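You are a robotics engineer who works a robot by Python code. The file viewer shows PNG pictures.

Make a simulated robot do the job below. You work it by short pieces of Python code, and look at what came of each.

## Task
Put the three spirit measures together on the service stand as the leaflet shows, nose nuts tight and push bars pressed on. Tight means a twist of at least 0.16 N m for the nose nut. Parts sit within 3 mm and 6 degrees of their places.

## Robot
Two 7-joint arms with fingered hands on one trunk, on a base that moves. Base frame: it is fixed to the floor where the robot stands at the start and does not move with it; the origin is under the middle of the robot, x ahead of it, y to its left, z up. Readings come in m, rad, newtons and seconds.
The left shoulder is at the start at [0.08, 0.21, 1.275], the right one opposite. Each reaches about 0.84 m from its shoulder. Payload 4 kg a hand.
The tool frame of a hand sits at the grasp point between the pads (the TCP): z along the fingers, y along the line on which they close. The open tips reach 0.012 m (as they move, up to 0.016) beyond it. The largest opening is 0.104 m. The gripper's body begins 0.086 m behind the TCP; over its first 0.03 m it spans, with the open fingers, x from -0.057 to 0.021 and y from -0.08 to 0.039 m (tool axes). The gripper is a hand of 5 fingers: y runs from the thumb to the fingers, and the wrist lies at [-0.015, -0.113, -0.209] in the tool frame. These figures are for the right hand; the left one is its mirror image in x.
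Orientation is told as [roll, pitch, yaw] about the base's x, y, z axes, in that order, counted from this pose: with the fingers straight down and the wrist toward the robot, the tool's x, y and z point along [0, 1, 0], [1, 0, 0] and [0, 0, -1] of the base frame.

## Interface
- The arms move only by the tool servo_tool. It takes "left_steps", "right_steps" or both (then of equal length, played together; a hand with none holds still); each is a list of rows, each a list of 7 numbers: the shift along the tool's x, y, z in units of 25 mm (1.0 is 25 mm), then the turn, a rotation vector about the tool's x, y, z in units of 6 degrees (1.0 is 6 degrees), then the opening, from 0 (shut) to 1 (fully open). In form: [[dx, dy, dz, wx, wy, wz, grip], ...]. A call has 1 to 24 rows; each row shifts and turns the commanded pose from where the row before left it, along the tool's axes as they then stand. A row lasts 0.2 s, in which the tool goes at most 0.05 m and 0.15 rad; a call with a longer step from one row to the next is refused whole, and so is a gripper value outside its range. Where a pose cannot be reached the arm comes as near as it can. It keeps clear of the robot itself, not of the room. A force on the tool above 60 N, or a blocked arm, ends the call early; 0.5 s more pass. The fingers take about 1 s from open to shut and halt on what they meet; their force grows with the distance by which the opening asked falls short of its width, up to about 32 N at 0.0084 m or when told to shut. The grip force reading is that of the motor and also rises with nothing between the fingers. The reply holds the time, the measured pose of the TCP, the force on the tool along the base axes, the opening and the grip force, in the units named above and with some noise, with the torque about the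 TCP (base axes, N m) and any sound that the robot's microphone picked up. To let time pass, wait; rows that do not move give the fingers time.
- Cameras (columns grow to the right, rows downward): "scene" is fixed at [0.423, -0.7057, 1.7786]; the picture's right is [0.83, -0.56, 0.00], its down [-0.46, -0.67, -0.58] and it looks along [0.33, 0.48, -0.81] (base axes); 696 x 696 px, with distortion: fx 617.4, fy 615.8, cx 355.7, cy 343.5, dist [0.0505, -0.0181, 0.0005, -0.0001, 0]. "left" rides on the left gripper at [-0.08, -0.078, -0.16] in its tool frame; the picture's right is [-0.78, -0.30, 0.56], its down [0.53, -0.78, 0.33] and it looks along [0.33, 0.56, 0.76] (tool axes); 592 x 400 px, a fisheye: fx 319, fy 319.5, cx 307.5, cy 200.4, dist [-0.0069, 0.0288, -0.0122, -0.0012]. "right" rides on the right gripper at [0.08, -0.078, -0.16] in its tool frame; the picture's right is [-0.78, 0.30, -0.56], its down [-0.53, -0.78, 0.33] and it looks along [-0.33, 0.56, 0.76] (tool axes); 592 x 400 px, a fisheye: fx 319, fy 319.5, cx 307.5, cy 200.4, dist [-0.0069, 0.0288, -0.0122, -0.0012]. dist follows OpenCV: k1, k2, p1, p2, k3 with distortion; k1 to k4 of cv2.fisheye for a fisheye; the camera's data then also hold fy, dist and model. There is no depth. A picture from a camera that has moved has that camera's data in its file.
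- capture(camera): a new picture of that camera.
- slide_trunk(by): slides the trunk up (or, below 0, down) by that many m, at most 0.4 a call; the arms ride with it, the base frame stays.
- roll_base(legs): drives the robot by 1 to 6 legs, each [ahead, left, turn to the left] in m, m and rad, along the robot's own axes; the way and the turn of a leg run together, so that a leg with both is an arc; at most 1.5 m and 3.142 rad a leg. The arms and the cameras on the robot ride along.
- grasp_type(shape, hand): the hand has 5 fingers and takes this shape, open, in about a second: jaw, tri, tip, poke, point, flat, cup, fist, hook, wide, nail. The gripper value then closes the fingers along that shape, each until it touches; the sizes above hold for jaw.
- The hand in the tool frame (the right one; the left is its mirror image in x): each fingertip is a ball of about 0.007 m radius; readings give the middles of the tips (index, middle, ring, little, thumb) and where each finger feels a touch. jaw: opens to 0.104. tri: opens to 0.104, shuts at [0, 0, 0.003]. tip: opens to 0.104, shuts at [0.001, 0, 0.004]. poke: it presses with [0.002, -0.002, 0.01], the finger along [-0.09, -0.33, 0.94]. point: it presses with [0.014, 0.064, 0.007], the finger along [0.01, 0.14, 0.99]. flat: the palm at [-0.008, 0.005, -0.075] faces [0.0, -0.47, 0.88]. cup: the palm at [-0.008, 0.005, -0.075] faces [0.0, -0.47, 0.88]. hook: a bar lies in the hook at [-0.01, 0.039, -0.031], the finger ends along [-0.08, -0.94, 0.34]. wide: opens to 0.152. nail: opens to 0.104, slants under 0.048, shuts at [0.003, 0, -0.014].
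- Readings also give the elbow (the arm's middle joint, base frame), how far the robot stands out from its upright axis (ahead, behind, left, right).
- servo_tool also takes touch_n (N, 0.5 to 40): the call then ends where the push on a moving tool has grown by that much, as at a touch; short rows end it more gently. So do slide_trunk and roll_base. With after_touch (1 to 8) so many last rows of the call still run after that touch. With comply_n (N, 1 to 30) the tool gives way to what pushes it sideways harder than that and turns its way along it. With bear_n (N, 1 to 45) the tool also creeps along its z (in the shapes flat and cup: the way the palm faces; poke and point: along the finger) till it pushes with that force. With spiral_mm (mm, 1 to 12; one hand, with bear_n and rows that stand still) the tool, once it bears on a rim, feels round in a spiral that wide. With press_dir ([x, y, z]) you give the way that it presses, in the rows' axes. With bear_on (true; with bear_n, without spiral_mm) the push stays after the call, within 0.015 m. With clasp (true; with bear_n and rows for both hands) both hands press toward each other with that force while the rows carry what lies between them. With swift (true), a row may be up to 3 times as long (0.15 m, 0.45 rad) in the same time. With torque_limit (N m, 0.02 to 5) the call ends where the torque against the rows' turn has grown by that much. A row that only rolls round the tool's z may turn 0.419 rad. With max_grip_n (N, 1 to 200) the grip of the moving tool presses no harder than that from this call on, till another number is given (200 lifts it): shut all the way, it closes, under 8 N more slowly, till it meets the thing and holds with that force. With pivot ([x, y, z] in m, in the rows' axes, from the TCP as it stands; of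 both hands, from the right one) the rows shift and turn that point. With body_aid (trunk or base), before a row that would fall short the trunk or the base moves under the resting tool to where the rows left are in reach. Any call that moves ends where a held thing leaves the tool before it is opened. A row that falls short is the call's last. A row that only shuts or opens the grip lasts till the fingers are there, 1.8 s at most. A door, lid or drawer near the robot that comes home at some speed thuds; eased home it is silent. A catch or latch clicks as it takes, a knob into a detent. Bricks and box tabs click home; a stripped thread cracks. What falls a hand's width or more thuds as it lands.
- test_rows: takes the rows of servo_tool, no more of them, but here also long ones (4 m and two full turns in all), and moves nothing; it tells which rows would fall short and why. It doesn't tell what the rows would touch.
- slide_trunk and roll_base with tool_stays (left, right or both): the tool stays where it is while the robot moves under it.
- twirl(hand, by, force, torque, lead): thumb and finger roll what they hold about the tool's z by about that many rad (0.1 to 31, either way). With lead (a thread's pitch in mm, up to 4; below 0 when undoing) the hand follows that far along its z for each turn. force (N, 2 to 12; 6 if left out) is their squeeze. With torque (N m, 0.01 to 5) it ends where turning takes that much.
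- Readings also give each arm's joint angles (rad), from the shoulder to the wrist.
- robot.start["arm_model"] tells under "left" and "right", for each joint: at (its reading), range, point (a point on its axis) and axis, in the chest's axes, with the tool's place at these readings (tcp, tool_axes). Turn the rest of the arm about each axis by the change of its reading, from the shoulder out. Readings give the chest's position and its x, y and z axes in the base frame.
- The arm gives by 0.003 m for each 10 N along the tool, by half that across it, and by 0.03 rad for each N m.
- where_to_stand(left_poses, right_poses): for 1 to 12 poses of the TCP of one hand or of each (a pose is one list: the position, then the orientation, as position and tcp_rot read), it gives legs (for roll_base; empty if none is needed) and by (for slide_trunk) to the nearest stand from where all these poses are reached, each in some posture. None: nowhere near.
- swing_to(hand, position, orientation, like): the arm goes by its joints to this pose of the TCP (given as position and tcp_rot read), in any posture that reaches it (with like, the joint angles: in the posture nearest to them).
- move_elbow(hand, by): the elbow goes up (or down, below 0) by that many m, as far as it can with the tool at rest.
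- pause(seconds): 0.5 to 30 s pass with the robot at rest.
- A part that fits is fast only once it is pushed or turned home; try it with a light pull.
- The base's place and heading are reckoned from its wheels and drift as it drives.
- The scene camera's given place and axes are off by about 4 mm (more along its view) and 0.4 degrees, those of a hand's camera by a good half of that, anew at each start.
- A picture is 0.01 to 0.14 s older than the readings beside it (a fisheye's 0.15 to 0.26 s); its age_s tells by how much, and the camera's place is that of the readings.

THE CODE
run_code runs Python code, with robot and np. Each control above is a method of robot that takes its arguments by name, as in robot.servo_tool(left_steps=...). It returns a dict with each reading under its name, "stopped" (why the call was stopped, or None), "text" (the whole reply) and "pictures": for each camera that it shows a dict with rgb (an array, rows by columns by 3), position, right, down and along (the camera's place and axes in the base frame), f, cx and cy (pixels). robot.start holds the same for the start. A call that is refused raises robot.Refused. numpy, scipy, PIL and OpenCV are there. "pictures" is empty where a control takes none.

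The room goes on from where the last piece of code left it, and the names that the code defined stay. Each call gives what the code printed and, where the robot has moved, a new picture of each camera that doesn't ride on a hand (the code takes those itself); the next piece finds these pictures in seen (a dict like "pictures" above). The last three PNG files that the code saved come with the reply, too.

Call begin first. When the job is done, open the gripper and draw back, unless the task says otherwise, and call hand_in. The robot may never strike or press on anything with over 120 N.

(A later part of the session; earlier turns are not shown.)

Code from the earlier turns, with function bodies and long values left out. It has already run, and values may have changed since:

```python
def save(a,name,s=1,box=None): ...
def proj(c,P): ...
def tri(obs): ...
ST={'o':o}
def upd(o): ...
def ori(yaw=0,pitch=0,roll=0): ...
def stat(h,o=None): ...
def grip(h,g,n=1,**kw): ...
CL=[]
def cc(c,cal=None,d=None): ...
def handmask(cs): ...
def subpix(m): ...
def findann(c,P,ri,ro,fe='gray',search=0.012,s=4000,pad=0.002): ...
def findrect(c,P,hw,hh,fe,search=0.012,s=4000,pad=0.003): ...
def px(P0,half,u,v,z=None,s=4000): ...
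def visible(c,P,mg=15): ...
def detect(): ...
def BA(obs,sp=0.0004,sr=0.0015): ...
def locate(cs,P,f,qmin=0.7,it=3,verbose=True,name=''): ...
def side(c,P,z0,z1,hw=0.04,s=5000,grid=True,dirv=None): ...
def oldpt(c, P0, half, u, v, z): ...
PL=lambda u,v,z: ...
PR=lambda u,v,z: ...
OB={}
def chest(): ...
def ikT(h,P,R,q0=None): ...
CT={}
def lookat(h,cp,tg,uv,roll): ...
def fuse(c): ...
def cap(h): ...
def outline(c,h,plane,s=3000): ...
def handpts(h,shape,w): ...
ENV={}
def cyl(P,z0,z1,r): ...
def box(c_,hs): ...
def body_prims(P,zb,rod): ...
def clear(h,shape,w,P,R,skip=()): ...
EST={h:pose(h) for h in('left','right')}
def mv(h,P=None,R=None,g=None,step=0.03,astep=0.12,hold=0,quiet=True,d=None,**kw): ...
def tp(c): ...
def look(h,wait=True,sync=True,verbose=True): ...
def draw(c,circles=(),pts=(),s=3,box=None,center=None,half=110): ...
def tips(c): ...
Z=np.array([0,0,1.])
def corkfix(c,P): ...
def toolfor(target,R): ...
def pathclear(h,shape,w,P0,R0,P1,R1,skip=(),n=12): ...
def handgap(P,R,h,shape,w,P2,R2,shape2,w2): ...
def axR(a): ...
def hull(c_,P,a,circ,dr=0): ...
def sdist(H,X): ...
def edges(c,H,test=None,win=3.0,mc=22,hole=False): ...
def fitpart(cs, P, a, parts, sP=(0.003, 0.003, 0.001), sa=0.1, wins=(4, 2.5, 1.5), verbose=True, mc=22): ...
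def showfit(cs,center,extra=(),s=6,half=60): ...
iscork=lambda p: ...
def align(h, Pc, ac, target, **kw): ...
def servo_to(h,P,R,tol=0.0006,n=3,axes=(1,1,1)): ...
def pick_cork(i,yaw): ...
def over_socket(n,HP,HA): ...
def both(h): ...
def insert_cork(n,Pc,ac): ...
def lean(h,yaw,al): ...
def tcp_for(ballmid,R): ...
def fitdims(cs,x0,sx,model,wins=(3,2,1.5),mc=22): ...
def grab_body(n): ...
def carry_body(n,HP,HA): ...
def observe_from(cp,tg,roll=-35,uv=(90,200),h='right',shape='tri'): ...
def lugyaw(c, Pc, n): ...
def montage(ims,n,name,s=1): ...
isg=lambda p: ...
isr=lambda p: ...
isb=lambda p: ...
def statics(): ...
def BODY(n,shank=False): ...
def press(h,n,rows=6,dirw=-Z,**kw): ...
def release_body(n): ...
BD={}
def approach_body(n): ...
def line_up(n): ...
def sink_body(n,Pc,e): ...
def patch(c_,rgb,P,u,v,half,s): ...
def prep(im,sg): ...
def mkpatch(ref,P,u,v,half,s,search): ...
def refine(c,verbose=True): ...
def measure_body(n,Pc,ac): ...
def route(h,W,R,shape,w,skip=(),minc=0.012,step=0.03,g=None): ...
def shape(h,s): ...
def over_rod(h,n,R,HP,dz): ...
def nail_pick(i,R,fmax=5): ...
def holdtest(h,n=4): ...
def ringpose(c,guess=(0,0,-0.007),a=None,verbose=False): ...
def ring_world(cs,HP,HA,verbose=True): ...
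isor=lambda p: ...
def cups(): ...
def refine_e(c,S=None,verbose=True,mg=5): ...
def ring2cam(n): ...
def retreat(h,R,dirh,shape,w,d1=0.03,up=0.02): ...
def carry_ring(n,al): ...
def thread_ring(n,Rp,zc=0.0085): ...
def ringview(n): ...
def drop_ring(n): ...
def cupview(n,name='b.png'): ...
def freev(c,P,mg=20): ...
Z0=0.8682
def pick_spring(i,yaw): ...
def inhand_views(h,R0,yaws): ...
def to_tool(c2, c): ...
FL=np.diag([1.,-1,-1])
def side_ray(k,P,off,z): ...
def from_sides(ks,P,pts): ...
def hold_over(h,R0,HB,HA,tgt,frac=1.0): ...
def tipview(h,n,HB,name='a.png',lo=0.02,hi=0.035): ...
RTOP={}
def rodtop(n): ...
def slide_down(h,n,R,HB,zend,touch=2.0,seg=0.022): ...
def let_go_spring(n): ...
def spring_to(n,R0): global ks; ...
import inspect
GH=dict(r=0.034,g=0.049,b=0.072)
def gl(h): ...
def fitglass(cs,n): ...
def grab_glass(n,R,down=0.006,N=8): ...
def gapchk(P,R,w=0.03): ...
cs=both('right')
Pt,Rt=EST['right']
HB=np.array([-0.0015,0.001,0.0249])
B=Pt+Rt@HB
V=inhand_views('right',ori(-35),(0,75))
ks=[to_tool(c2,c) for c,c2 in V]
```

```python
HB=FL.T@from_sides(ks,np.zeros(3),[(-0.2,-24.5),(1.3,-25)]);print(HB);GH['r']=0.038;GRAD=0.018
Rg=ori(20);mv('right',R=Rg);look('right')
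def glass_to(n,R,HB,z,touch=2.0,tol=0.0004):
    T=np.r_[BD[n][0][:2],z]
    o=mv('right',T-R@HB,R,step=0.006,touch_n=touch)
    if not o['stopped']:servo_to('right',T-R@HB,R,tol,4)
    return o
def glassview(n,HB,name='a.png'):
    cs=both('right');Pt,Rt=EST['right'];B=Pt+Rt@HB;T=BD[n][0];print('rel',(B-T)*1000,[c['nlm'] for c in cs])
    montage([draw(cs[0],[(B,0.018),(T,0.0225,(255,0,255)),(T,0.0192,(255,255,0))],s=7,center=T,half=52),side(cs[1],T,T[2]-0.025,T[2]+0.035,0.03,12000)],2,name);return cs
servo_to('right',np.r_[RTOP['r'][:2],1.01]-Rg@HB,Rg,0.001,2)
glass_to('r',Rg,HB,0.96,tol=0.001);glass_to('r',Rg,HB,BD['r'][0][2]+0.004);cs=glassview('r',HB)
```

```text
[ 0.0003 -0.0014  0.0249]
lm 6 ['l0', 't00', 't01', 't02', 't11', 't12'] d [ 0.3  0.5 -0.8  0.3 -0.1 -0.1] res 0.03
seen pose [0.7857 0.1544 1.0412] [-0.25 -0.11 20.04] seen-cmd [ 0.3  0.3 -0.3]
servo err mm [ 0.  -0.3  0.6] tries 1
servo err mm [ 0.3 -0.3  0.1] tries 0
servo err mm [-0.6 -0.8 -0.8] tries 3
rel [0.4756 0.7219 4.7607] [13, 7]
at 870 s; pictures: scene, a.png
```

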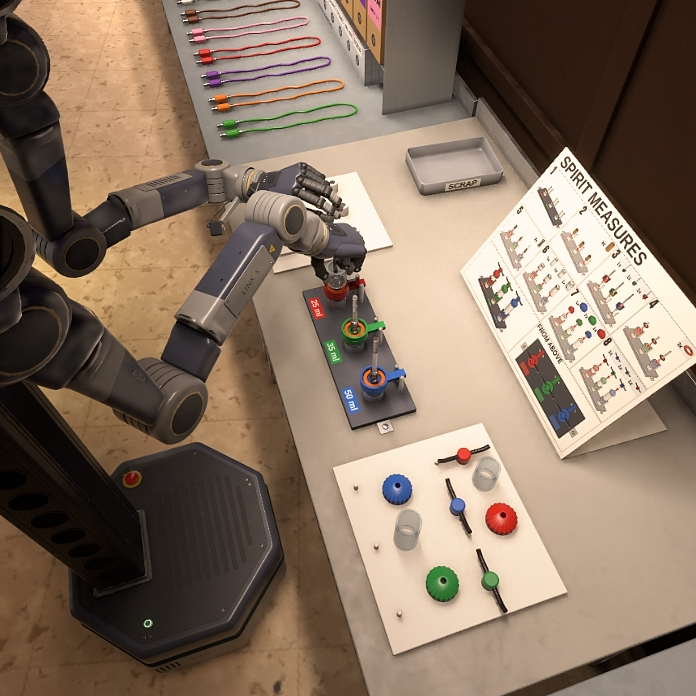

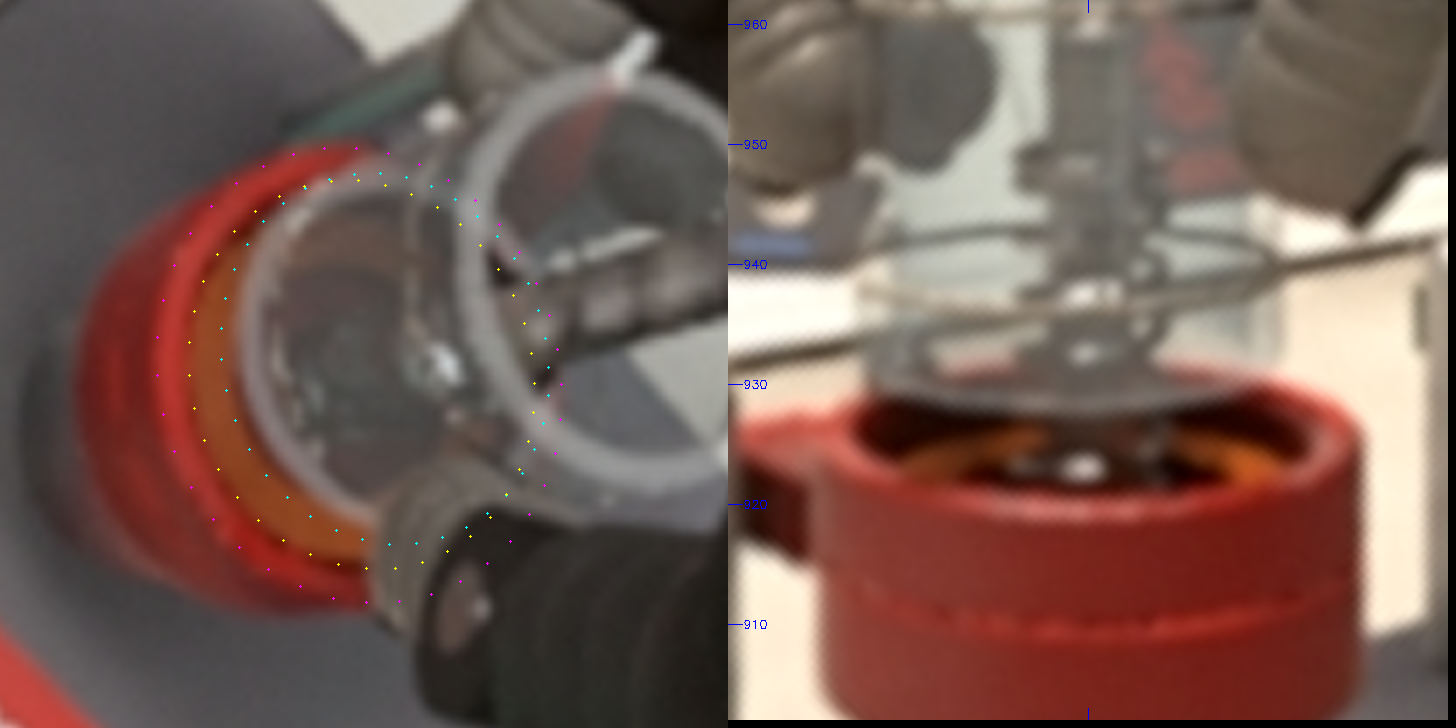

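```python
def refix(cs,B,T,duv,off,z):
    k=cc(cs[0]);P,e=tri([(k,proj(k,B)+np.array(duv)),side_ray(cs[1],T,off*1e-3,z*1e-3)]);print('found',(P-T)*1000,'was',(B-T)*1000,e.round(1));return P
Pt,Rt=EST['right'];B=Pt+Rt@HB;B2=refix(cs,B,BD['r'][0],(2.0,-2.1),-1.7,932.5);HB=Rt.T@(B2-Pt);print(HB)
glass_to('r',Rg,HB,BD['r'][0][2]+0.003);cs=glassview('r',HB)
```

```text
Traceback (most recent call last):
  File "code117", line 3, in <module>
    Pt,Rt=EST['right'];B=Pt+Rt@HB;B2=refix(cs,B,BD['r'][0],(2.0,-2.1),-1.7,932.5);HB=Rt.T@(B2-Pt);print(HB)
                                     ~~~~~^^^^^^^^^^^^^^^^^^^^^^^^^^^^^^^^^^^^^^^
  File "code117", line 2, in refix
    k=cc(cs[0]);P,e=tri([(k,proj(k,B)+np.array(duv)),side_ray(cs[1],T,off*1e-3,z*1e-3)]);print('found',(P-T)*1000,'was',(B-T)*1000,e.round(1));return P
                                                                                                                                   ^^^^^^^
AttributeError: 'list' object has no attribute 'round'. Did you mean: 'count'?
at 870 s; pictures: none, as the robot has not moved
```

```python
def refix(cs,B,T,duv,off,z):
    k=cc(cs[0]);P,e=tri([(k,proj(k,B)+np.array(duv)),side_ray(cs[1],T,off*1e-3,z*1e-3)]);print('found',(P-T)*1000,'was',(B-T)*1000,np.round(e,1));return P
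Pt,Rt=EST['right'];B=Pt+Rt@HB;B2=refix(cs,B,BD['r'][0],(2.0,-2.1),-1.7,932.5);HB=Rt.T@(B2-Pt);print(HB)
glass_to('r',Rg,HB,BD['r'][0][2]+0.003);cs=glassview('r',HB)
```

```text
found [2.3115 0.6008 5.1547] was [0.4756 0.7219 4.7607] [[ 0.   0.3]
 [-0.3  0.2]]
[-0.0005  0.0003  0.0245]
servo err mm [ 0.1  0.3 -0.2] tries 2
rel [-0.1363 -0.0966  3.1004] [14, 7]
at 874 s; pictures: scene, a.png
```

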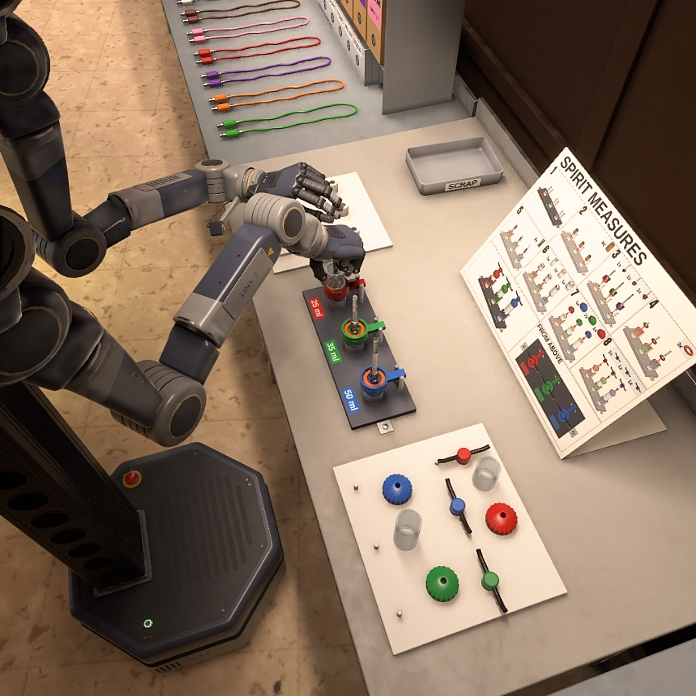

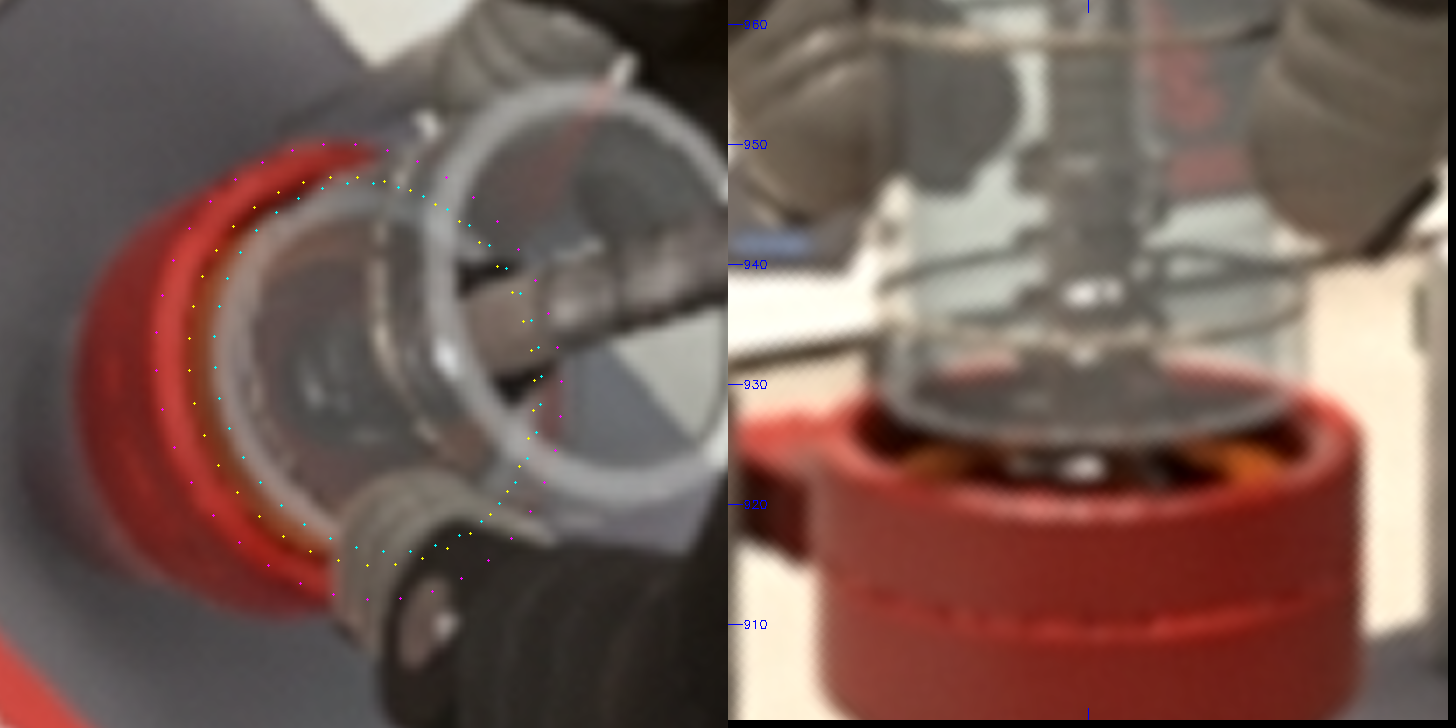

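```python
o=mv('right',d=-Z*0.009,step=0.001,touch_n=1.5,quiet=False);cs=glassview('r',HB);stat('right')
```

```text
right t 876.4 P [0.7846 0.1542 0.9474] rpy [ 0.4 -0.3 20.3] F [-0.8 -0.9  1.7] T [-0.03 -0.02  0.01] w 0.028 gf 8.4 stopped: None
    right_touch: [[0.0069, 0.0151, 0.0044], [-0.0057, 0.0161, 0.0048], -, -, [-0.0015, -0.0179, 0.0029]] | right joints allow a turn about the tool's z of: [1.92, -2.269]
    meas-cmd [-0.9  0.8  1.8] 0.11
rel [-0.4614  0.5136 -5.3547] [15, 6]
right t 876.9 P [0.7844 0.1541 0.9473] rpy [ 0.4 -0.3 20.3] F [ 0.2 -0.5 -0.2] T [ 0.01 -0.04  0.  ] w 0.028 gf 8.2 stopped: None
    left_mean force: [0.04, -0.14, 0.04] | right_mean force: [-0.33, 0.25, 0.74] | right_touch: [[0.0077, 0.0161, 0.0036], [-0.006, 0.0155, 0.0034], -, -, [-0.0012, -0.018, 0.0026]]
at 877 s; pictures: scene, a.png
```

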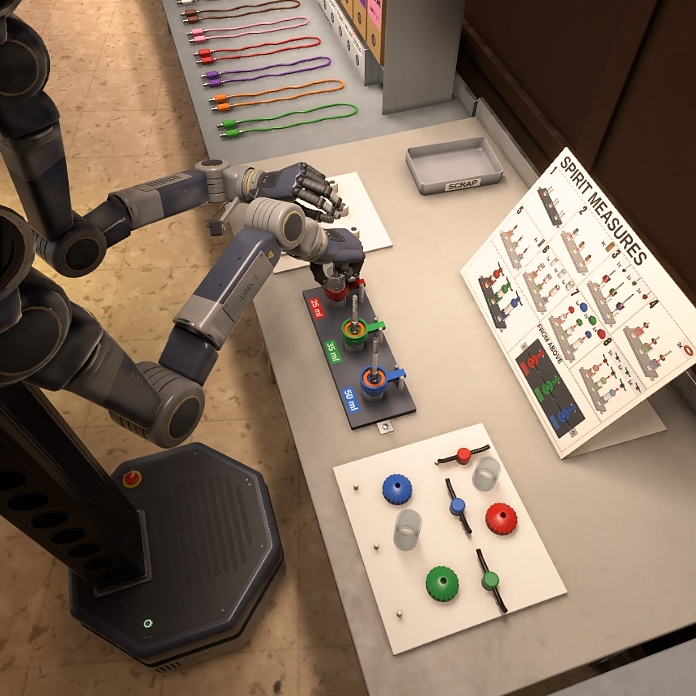

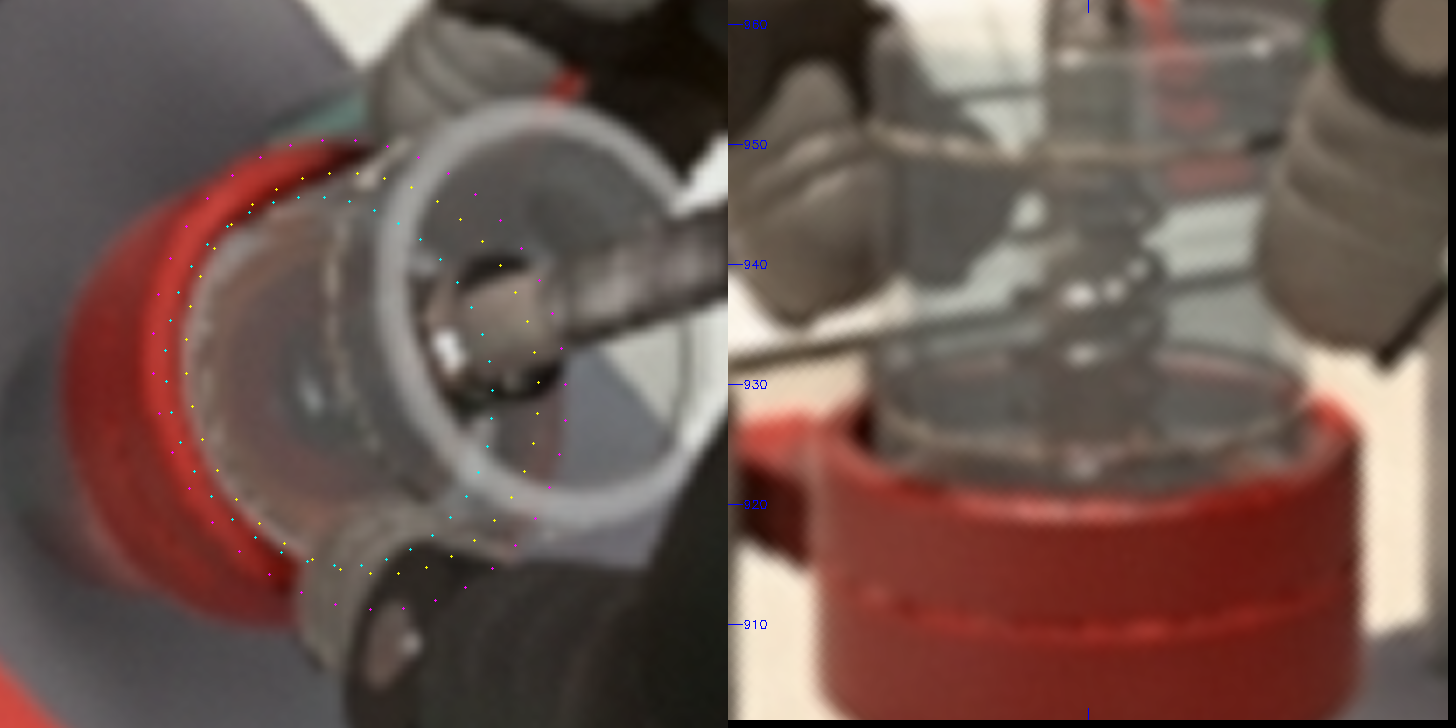

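```python
o=mv('right',d=-Z*0.001,step=0.0005,touch_n=2.5);upd(robot.pause(seconds=0.6));stat('right')
def let_go_glass(n):
    grip('right',0.5,3);P,R=EST['right'];mv('right',d=Z*0.025,step=0.008,touch_n=3);mv('right',[P[0],P[1],RTOP[n][2]+0.025],step=0.015)
    cs=both('right');T=BD[n][0];zt=T[2]-0.0048+GH[n]
    montage([draw(cs[0],[(np.r_[T[:2],zt],0.018)],s=5,center=T+Z*0.02,half=72),side(cs[1],T,0.90,1.02,0.04,6000)],2,'a.png')
    ENV['gl'+n]=[cyl(T,0.92,zt,0.0185)];return cs
cs=let_go_glass('r')
```

```text
right t 878.6 P [0.7849 0.1539 0.9469] rpy [ 0.4 -0.2 20.2] F [-0.  -0.3  1.8] T [ 0.03  0.01 -0.01] w 0.0294 gf 8.1 stopped: None
    left_mean force: [-0.15, 0.12, 0.04] | right_mean force: [-0.57, -0.01, 1.74] | right_touch: [[0.0063, 0.0157, 0.0039], [-0.0062, 0.0159, 0.0036], -, -, [-0.0002, -0.0181, 0.0032]]
at 884 s; pictures: scene, a.png
```

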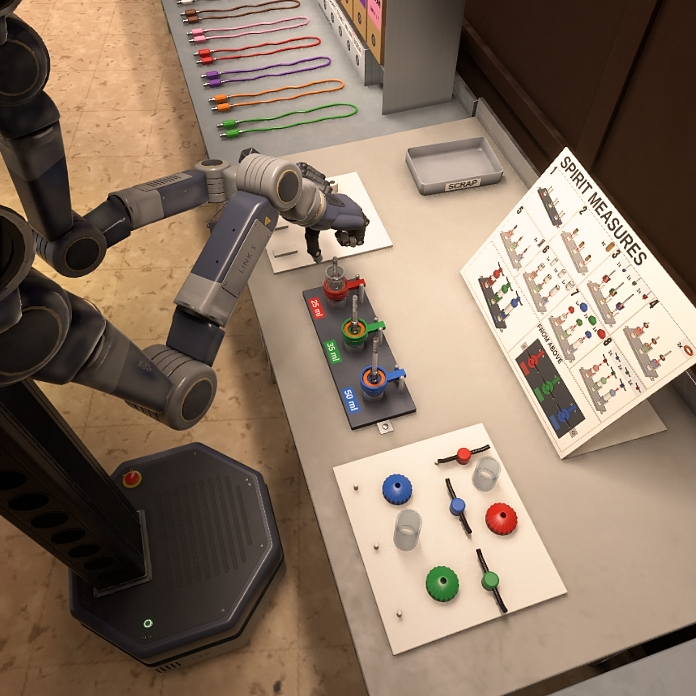

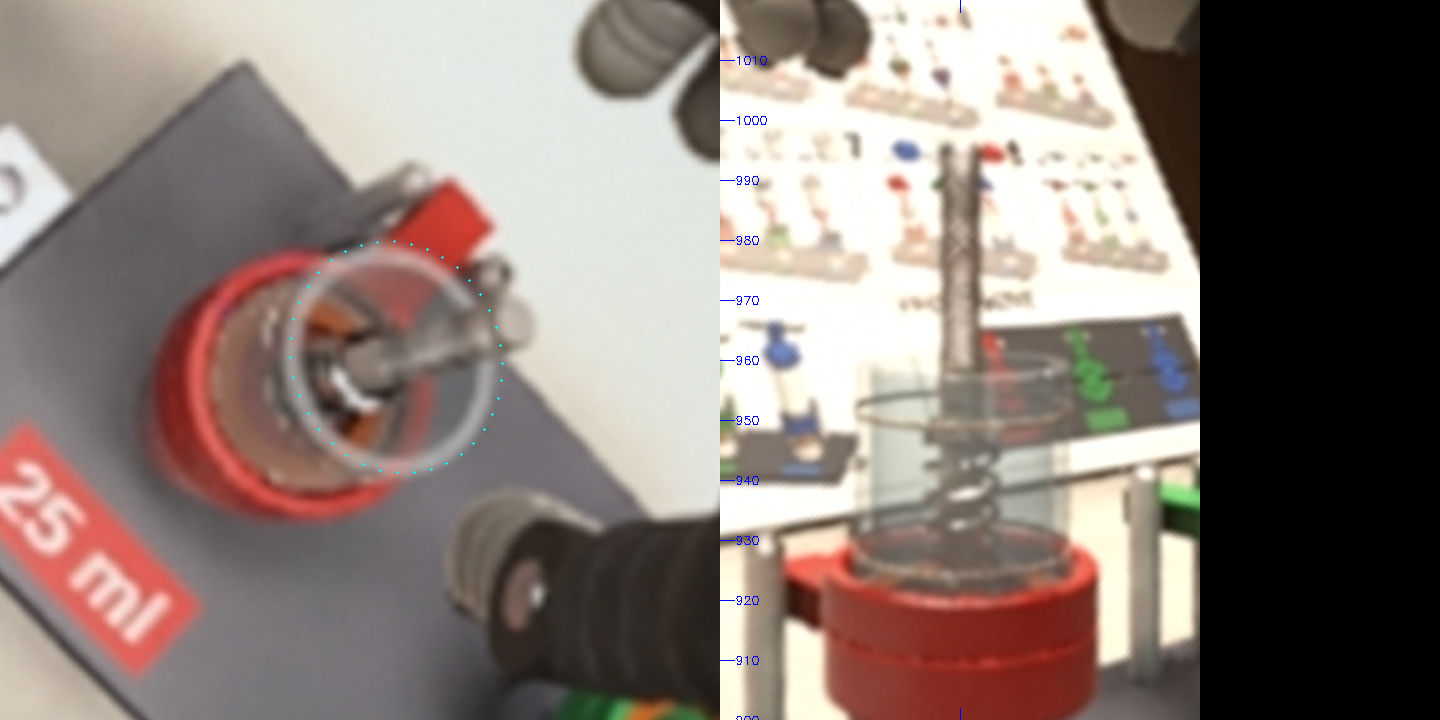

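```python
GH.update(g=0.053,b=0.076)
for n in 'gb':OB['glass'+n][2]=Z0+GH[n]
P=OB['glassg'];R=ori(-15)
route('right',[[0.87,0.10,1.05],[0.90,-0.1,1.05],P+Z*0.09],[ori(20),ori(0),R],'tri',0.05,g=0.52,minc=0.008)
c1=look('right')
route('right',[P+Z*0.035],R,'tri',0.05,minc=0.004)
c2=look('right')
montage([draw(c,[(P,0.018),(np.r_[P[:2],Z0],0.018)],s=5,center=P-Z*0.025,half=70) for c in (c1,c2)],2,'a.png')
def obs_search(n,zt,zlo,zhi,ygrid=(20,),cams=None,top_=6):
    T=np.r_[BD[n][0][:2],zt];res=[]
    for az in (120,135,150,165):
      for dist in (0.19,0.22):
        for cz in (0.97,1.0,1.03,1.06):
          for roll in (20,45,70):
            for uv in ((460,200),(510,200)):
                cp=np.r_[T[0]+dist*np.cos(np.radians(az)),T[1]+dist*np.sin(np.radians(az)),cz]
                Po,Ro=lookat('left',cp,T,uv,roll);cl=clear('left','tri',0.02,Po,Ro)[0]
                if cl<0.022:continue
                t,Rct=CT['left'];k=dict(CL[0]);k['position']=cp;k['right'],k['down'],k['along']=(Ro@Rct).T
                uvs=proj(k,np.array([[T[0],T[1],zlo],[T[0],T[1],zhi]]))
                if uvs.min()<25 or uvs[:,0].max()>567 or uvs[:,1].max()>375:continue
                gp=min(handgap(Po,Ro,'left','tri',0.02,np.r_[T[:2],z],ori(y),'tri',0.05) for y in ygrid for z in (zlo+0.03,zhi))
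                if gp<0.025:continue
                _,e,mg,_=ikT('left',Po,Ro)
                if e>0.001 or mg<0.2:continue
                res.append((abs(cz-zt)+0.5*dist+uv[0]*1e-4,az,dist,cz,roll,uv,cl,round(gp,3),round(mg,2),Po,Ro))
    res.sort(key=lambda x:x[0])
    for r_ in res[:top_]:print(r_[1:10])
    return res
res=obs_search('g',0.95,0.91,1.04)
```

```text
route [(0.026, 'bodyr'), (0.0573, 'bodyg'), (0.0773, 'bodyb')]
lm 16 ['hr'] d [ 0.2  0.5  0.3  0.  -0.2  0.7] res 0.05
seen pose [ 0.9017 -0.2558  1.0131] [  0.08  -0.13 -14.79] seen-cmd [1.6 0.7 1.9]
route [(0.0301, 'glassg')]
lm 6 ['hr'] d [ 1.5  0.  -0.6  0.1  0.   0. ] res 0.07
seen pose [ 0.8999 -0.2571  0.956 ] [  0.09  -0.11 -14.78] seen-cmd [-0.2 -0.6 -0.2]
(120, 0.19, 0.97, 45, (510, 200), np.float64(0.0237), np.float64(0.037), np.float64(0.61), array([0.8628, 0.1242, 1.0063]))
(120, 0.22, 0.97, 45, (510, 200), np.float64(0.0323), np.float64(0.057), np.float64(0.56), array([0.8476, 0.1507, 1.0086]))
(120, 0.22, 0.97, 70, (510, 200), np.float64(0.0289), np.float64(0.03), np.float64(0.44), array([0.8215, 0.1316, 1.0472]))
(120, 0.19, 1.0, 45, (510, 200), np.float64(0.0271), np.float64(0.028), np.float64(0.75), array([0.8646, 0.1211, 1.0114]))
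(120, 0.22, 1.0, 45, (510, 200), np.float64(0.0361), np.float64(0.05), np.float64(0.69), array([0.8494, 0.1475, 1.0169]))
(135, 0.22, 1.0, 70, (510, 200), np.float64(0.0315), np.float64(0.032), np.float64(0.5), array([0.8049, 0.1313, 1.0547]))
at 891 s; pictures: scene, a.png
```

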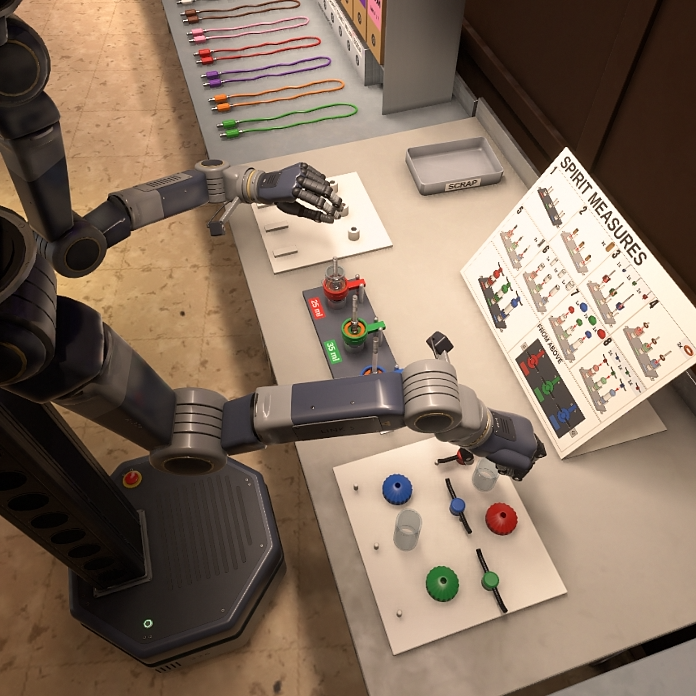

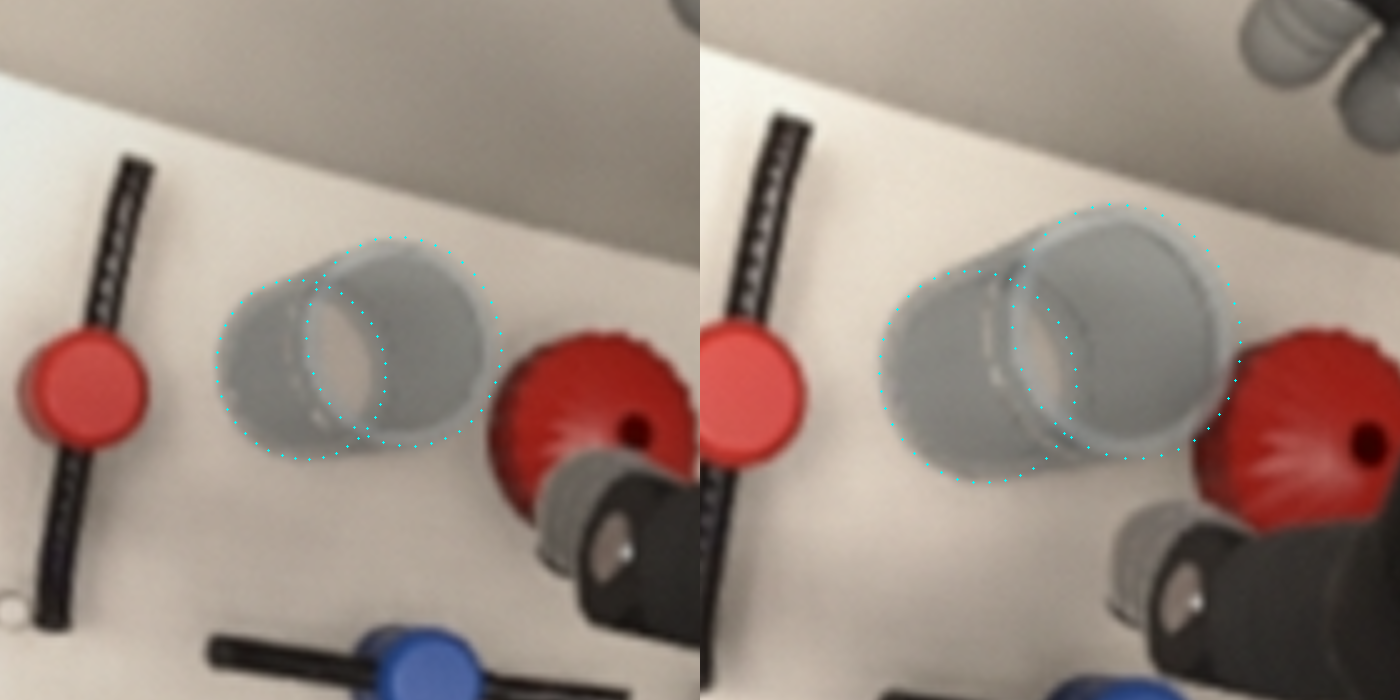

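```python
Po,Ro=res[4][9:11];Pl,Rl=EST['left']
route('left',[Pl+Z*0.04,np.r_[Po[:2],Pl[2]+0.05],Po],[Rl,Ro,Ro],'tri',0.02)
GH['g']=0.052;OB['glassg'][2]=Z0+0.052
def grab_glass(n,R,down=0.012,N=8):
    P=OB['glass'+n];Pg=P-Z*down
    servo_to('right',Pg+Z*0.034,R,0.001,2)
    o=mv('right',Pg,R,step=0.006,touch_n=3);assert not o['stopped']
    c=servo_to('right',Pg,R,0.0007,3)
    o=grip('right',0.0,1,max_grip_n=N);upd(robot.pause(seconds=1));stat('right');print(ST['o']['right_fingertips'])
    c=look('right');Pt,Rt=tp(c);HB=np.array([-0.0003,0.0002,Pt[2]-Z0])
    mv('right',d=Z*0.012,step=0.004);c2=look('right');del ENV['glass'+n]
    montage([draw(k,[(tp(k)[0]+tp(k)[1]@HB,0.018),(tp(k)[0]+tp(k)[1]@HB+Z*GH[n],0.018)],s=4,center=Pt-Z*0.015,half=85) for k in (c,c2)],2,'a.png')
    return HB
HB=grab_glass('g',ori(-15));print(HB)
```

```text
route [(0.0777, 'glr'), (0.0489, 'bodyr'), (0.0361, 'bodyr')]
servo err mm [-0.3 -1.6 -0.1] tries 1
servo err mm [0.5 0.1 0.1] tries 1
right t 902.6 P [ 0.8993 -0.2582  0.908 ] rpy [  0.1   0.  -14.8] F [-0.4 -0.   1.2] T [ 0.01 -0.03  0.  ] w 0.0279 gf 5.4 stopped: None
    left_mean force: [-0.17, -0.06, 0.04] | right_mean force: [0.09, 0.15, 0.26] | right_touch: [[0.0082, 0.0169, 0.0044], [-0.0053, 0.0163, 0.004], -, -, [-0.0004, -0.0164, 0.0033]]
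[[0.0086, 0.0228, 0.0037], [-0.0099, 0.0215, 0.0049], [-0.025, -0.0061, -0.064], [-0.0361, -0.0073, -0.0686], [-0.0002, -0.0232, 0.0016]]
lm 2 [] d [ 0.1  0.7 -0.4 -0.   0.1  0.1] res 0.08
seen pose [ 0.8997 -0.2566  0.9083] [ -0.03   0.06 -14.81] seen-cmd [-0.  -0.   0.2]
lm 2 [] d [-0.1  0.3 -0.8 -0.1  0.2  0.1] res 0.09
seen pose [ 0.8997 -0.256   0.9197] [ -0.01   0.06 -14.76] seen-cmd [ 0.1  0.7 -0.6]
[-0.0003  0.0002  0.0401]
at 905 s; pictures: scene, a.png
```

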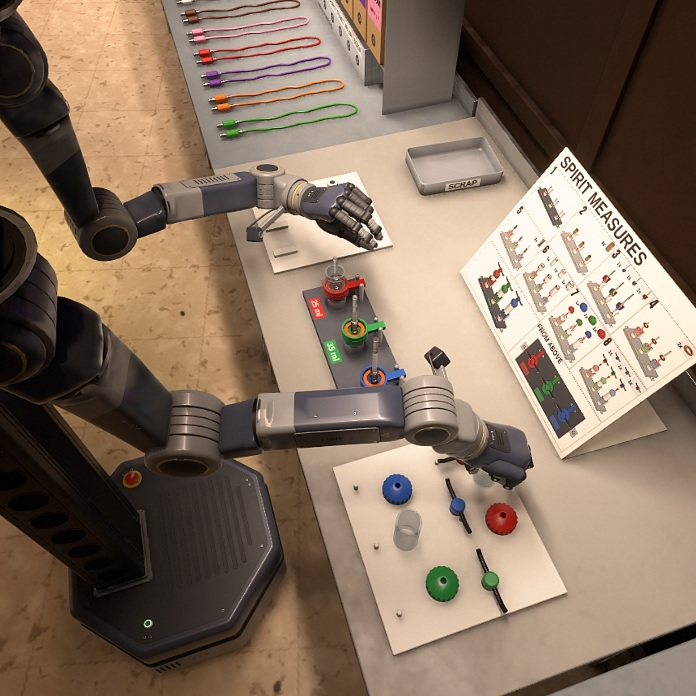

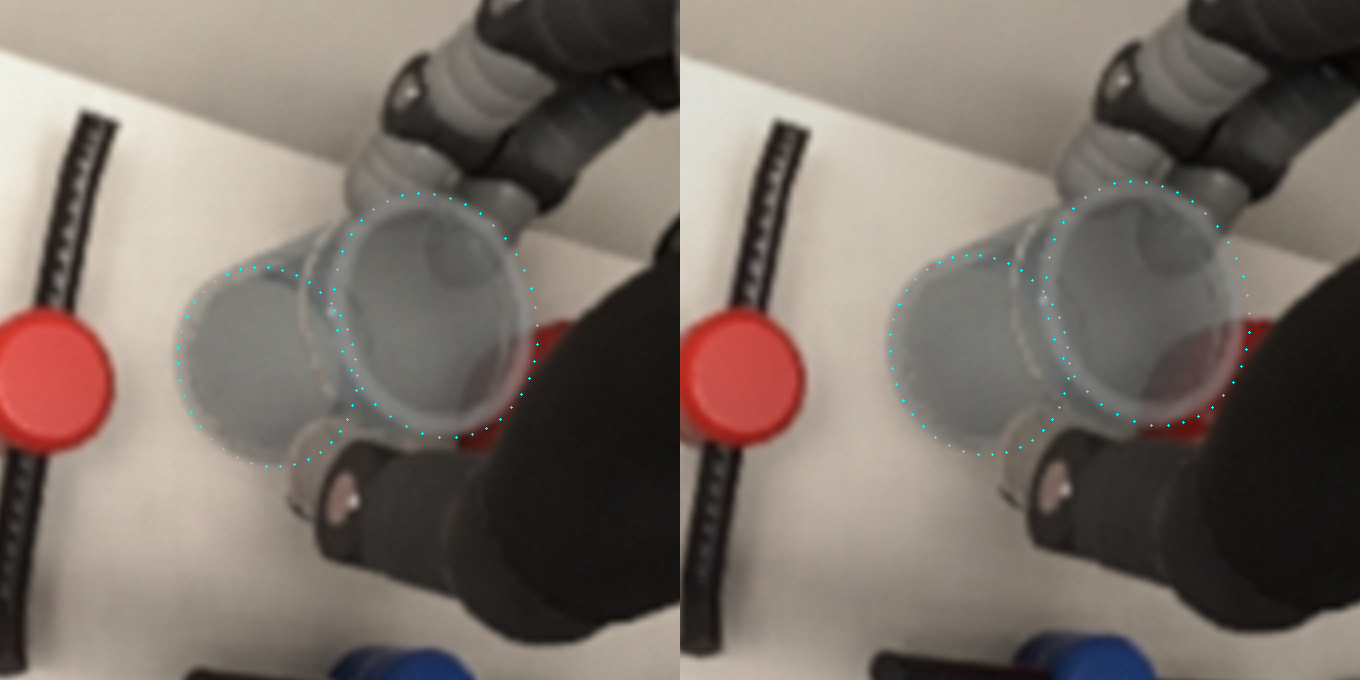

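```python
Rg=ori(20);P=EST['right'][0];T=np.r_[RTOP['g'][:2],1.068]
W=[[P[0],P[1],0.975],[0.89,-0.14,1.0],[0.87,-0.05,1.07],T];Rl_=[ori(-15),ori(5),Rg,Rg]
print([gapchk(w,r_) for w,r_ in zip(W,Rl_)],gapchk((np.array(W[2])+T)/2,Rg));assert min(gapchk(w,r_) for w,r_ in zip(W,Rl_))>0.02
route('right',W,Rl_,'tri',0.03,step=0.02,minc=0.008)
servo_to('right',np.r_[RTOP['g'][:2],1.022]-Rg@HB,Rg,0.001,2)
cs=both('right');Pt,Rt=EST['right'];B=Pt+Rt@HB
montage([draw(cs[0],[(B,0.018),(B+Z*GH['g'],0.018)],s=4,center=Pt-Z*0.02,half=85),side(cs[1],B,0.99,1.085,0.035,7400)],2,'b.png')
```

```text
[np.float64(0.273), np.float64(0.202), np.float64(0.16), np.float64(0.06)] 0.105
route [(0.0337, 'barr'), (0.08, 'barr'), (0.0569, 'bodyb'), (0.0473, 'bodyb')]
right t 909.1 P [ 0.8681 -0.0533  1.0727] rpy [ 0.1 -0.1 20.1] F [-0.1 -0.1  0.4] T [ 0.01  0.   -0.01] w 0.0279 gf 5.6 stopped: None
    right_touch: [[0.008, 0.0164, 0.004], [-0.0059, 0.0162, 0.0046], -, -, [-0.0009, -0.0173, 0.0027]] | right joints allow a turn about the tool's z of: [2.793, -2.443]
    meas-cmd [-1.9 -3.3  2.7] 0.12
right t 911.1 P [0.7899 0.0507 1.0661] rpy [ 0.  -0.1 20. ] F [ 0.  -0.4 -0.8] T [ 0.02 -0.01  0.  ] w 0.0288 gf 5.4 stopped: None
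    right_touch: [[0.0069, 0.0163, 0.0033], [-0.006, 0.0155, 0.0041], -, -, [-0.0001, -0.017, 0.0028]] | right joints allow a turn about the tool's z of: [3.142, -3.491]
    meas-cmd [ 2.1  2.8 -1.9] 0.12
servo err mm [-0.2  0.  -0.3] tries 1
at 913 s; pictures: scene, b.png
```

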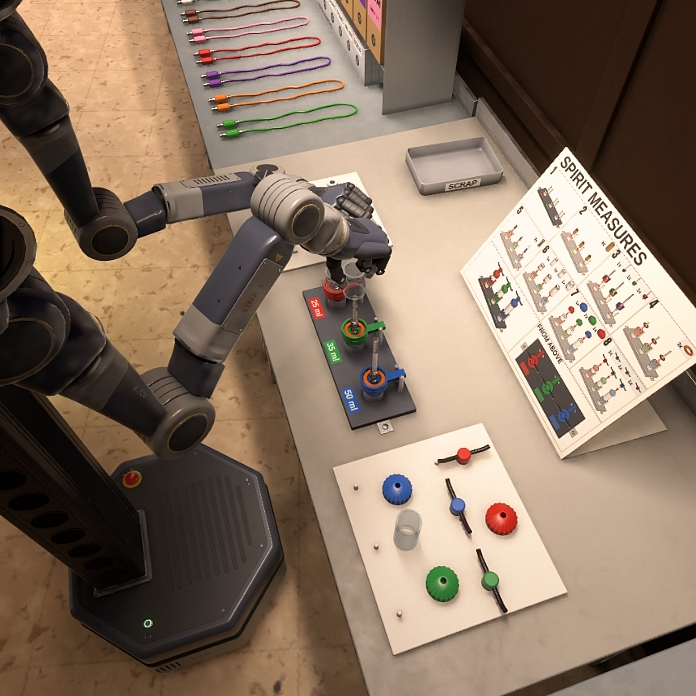

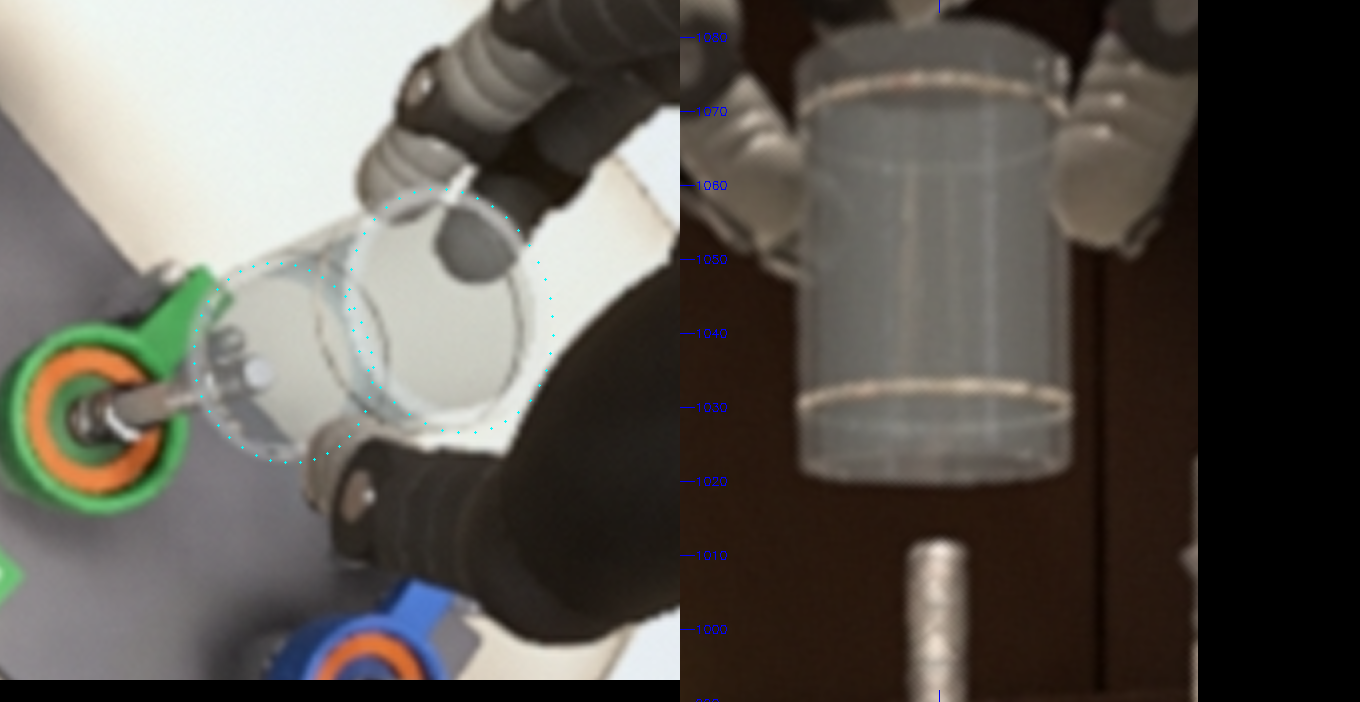

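```python
glass_to('g',Rg,HB,0.965,tol=0.001);glass_to('g',Rg,HB,BD['g'][0][2]+0.0035);cs=glassview('g',HB)
```

```text
servo err mm [-0.4 -0.5 -0.3] tries 1
servo err mm [ 1.1 -0.5 -0.3] tries 3
rel [-1.3004  0.3144  3.6896] [32, 15]
at 924 s; pictures: scene, a.png
```

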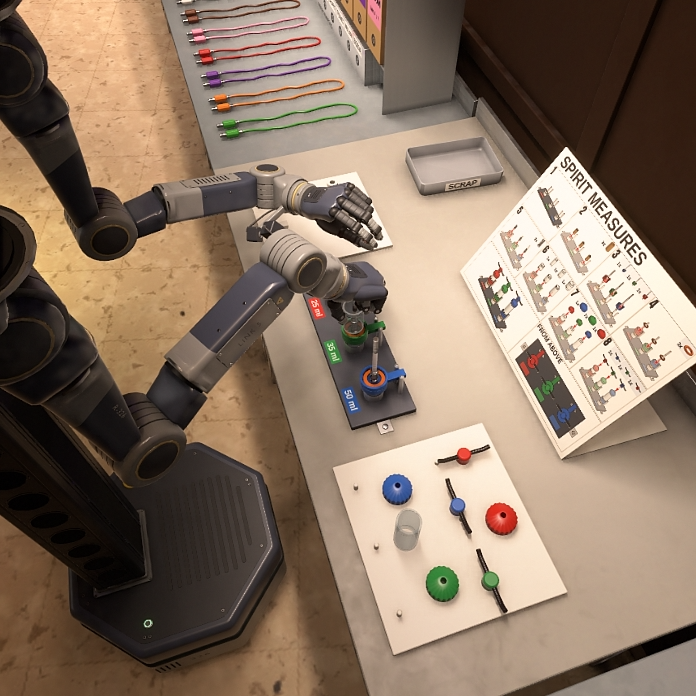

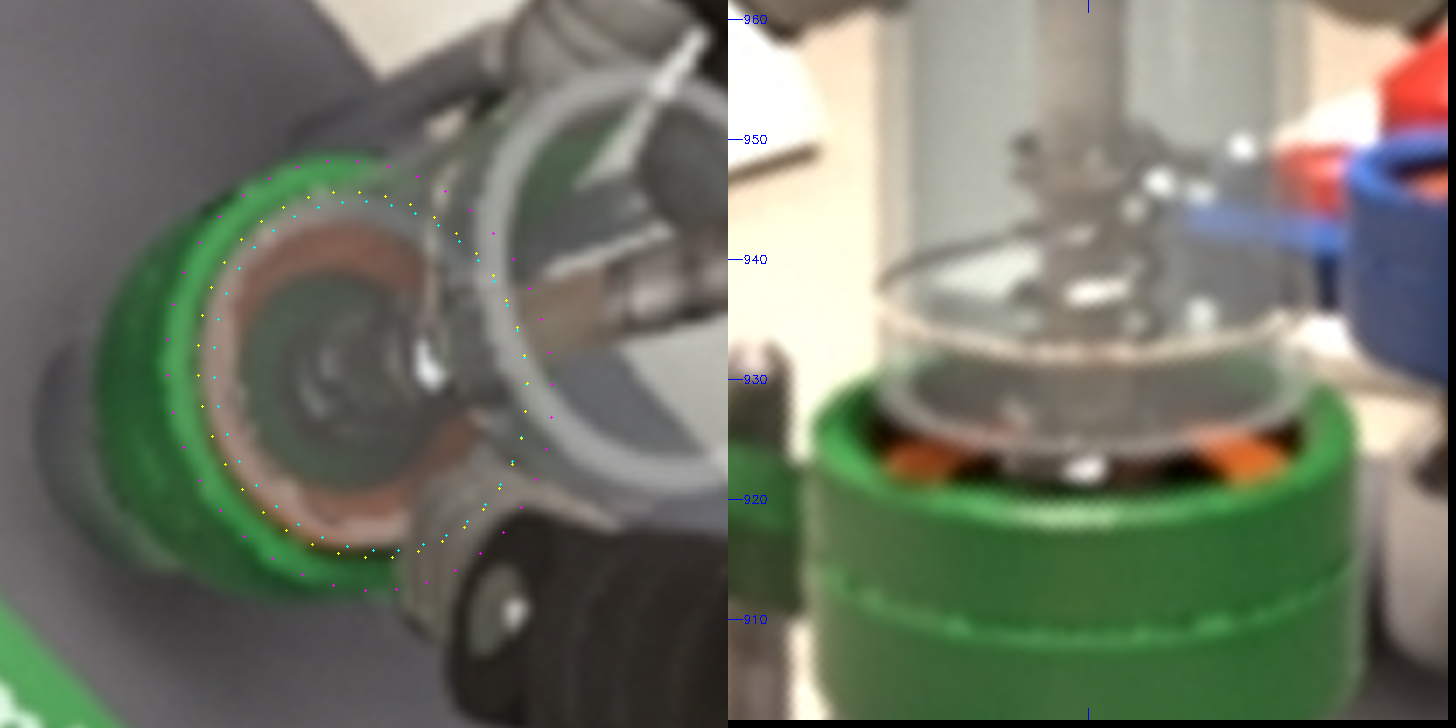

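```python
Pt,Rt=EST['right'];B=Pt+Rt@HB;B2=refix(cs,B,BD['g'][0],(-1.0,-0.5),0.6,930.5);HB=Rt.T@(B2-Pt);print(HB)
e=(BD['g'][0]-B2)*[1,1,0]
mv('right',d=e-Z*0.001,step=0.001);cs=glassview('g',HB)
```

```text
found [-1.7492  1.3797  4.4589] was [-1.3004  0.3144  3.6896] [[ 0.2 -0.3]
 [ 0.3 -0.2]]
[0.0009 0.0001 0.0393]
rel [-0.1164  0.1019  3.4807] [32, 15]
at 925 s; pictures: scene, a.png
```

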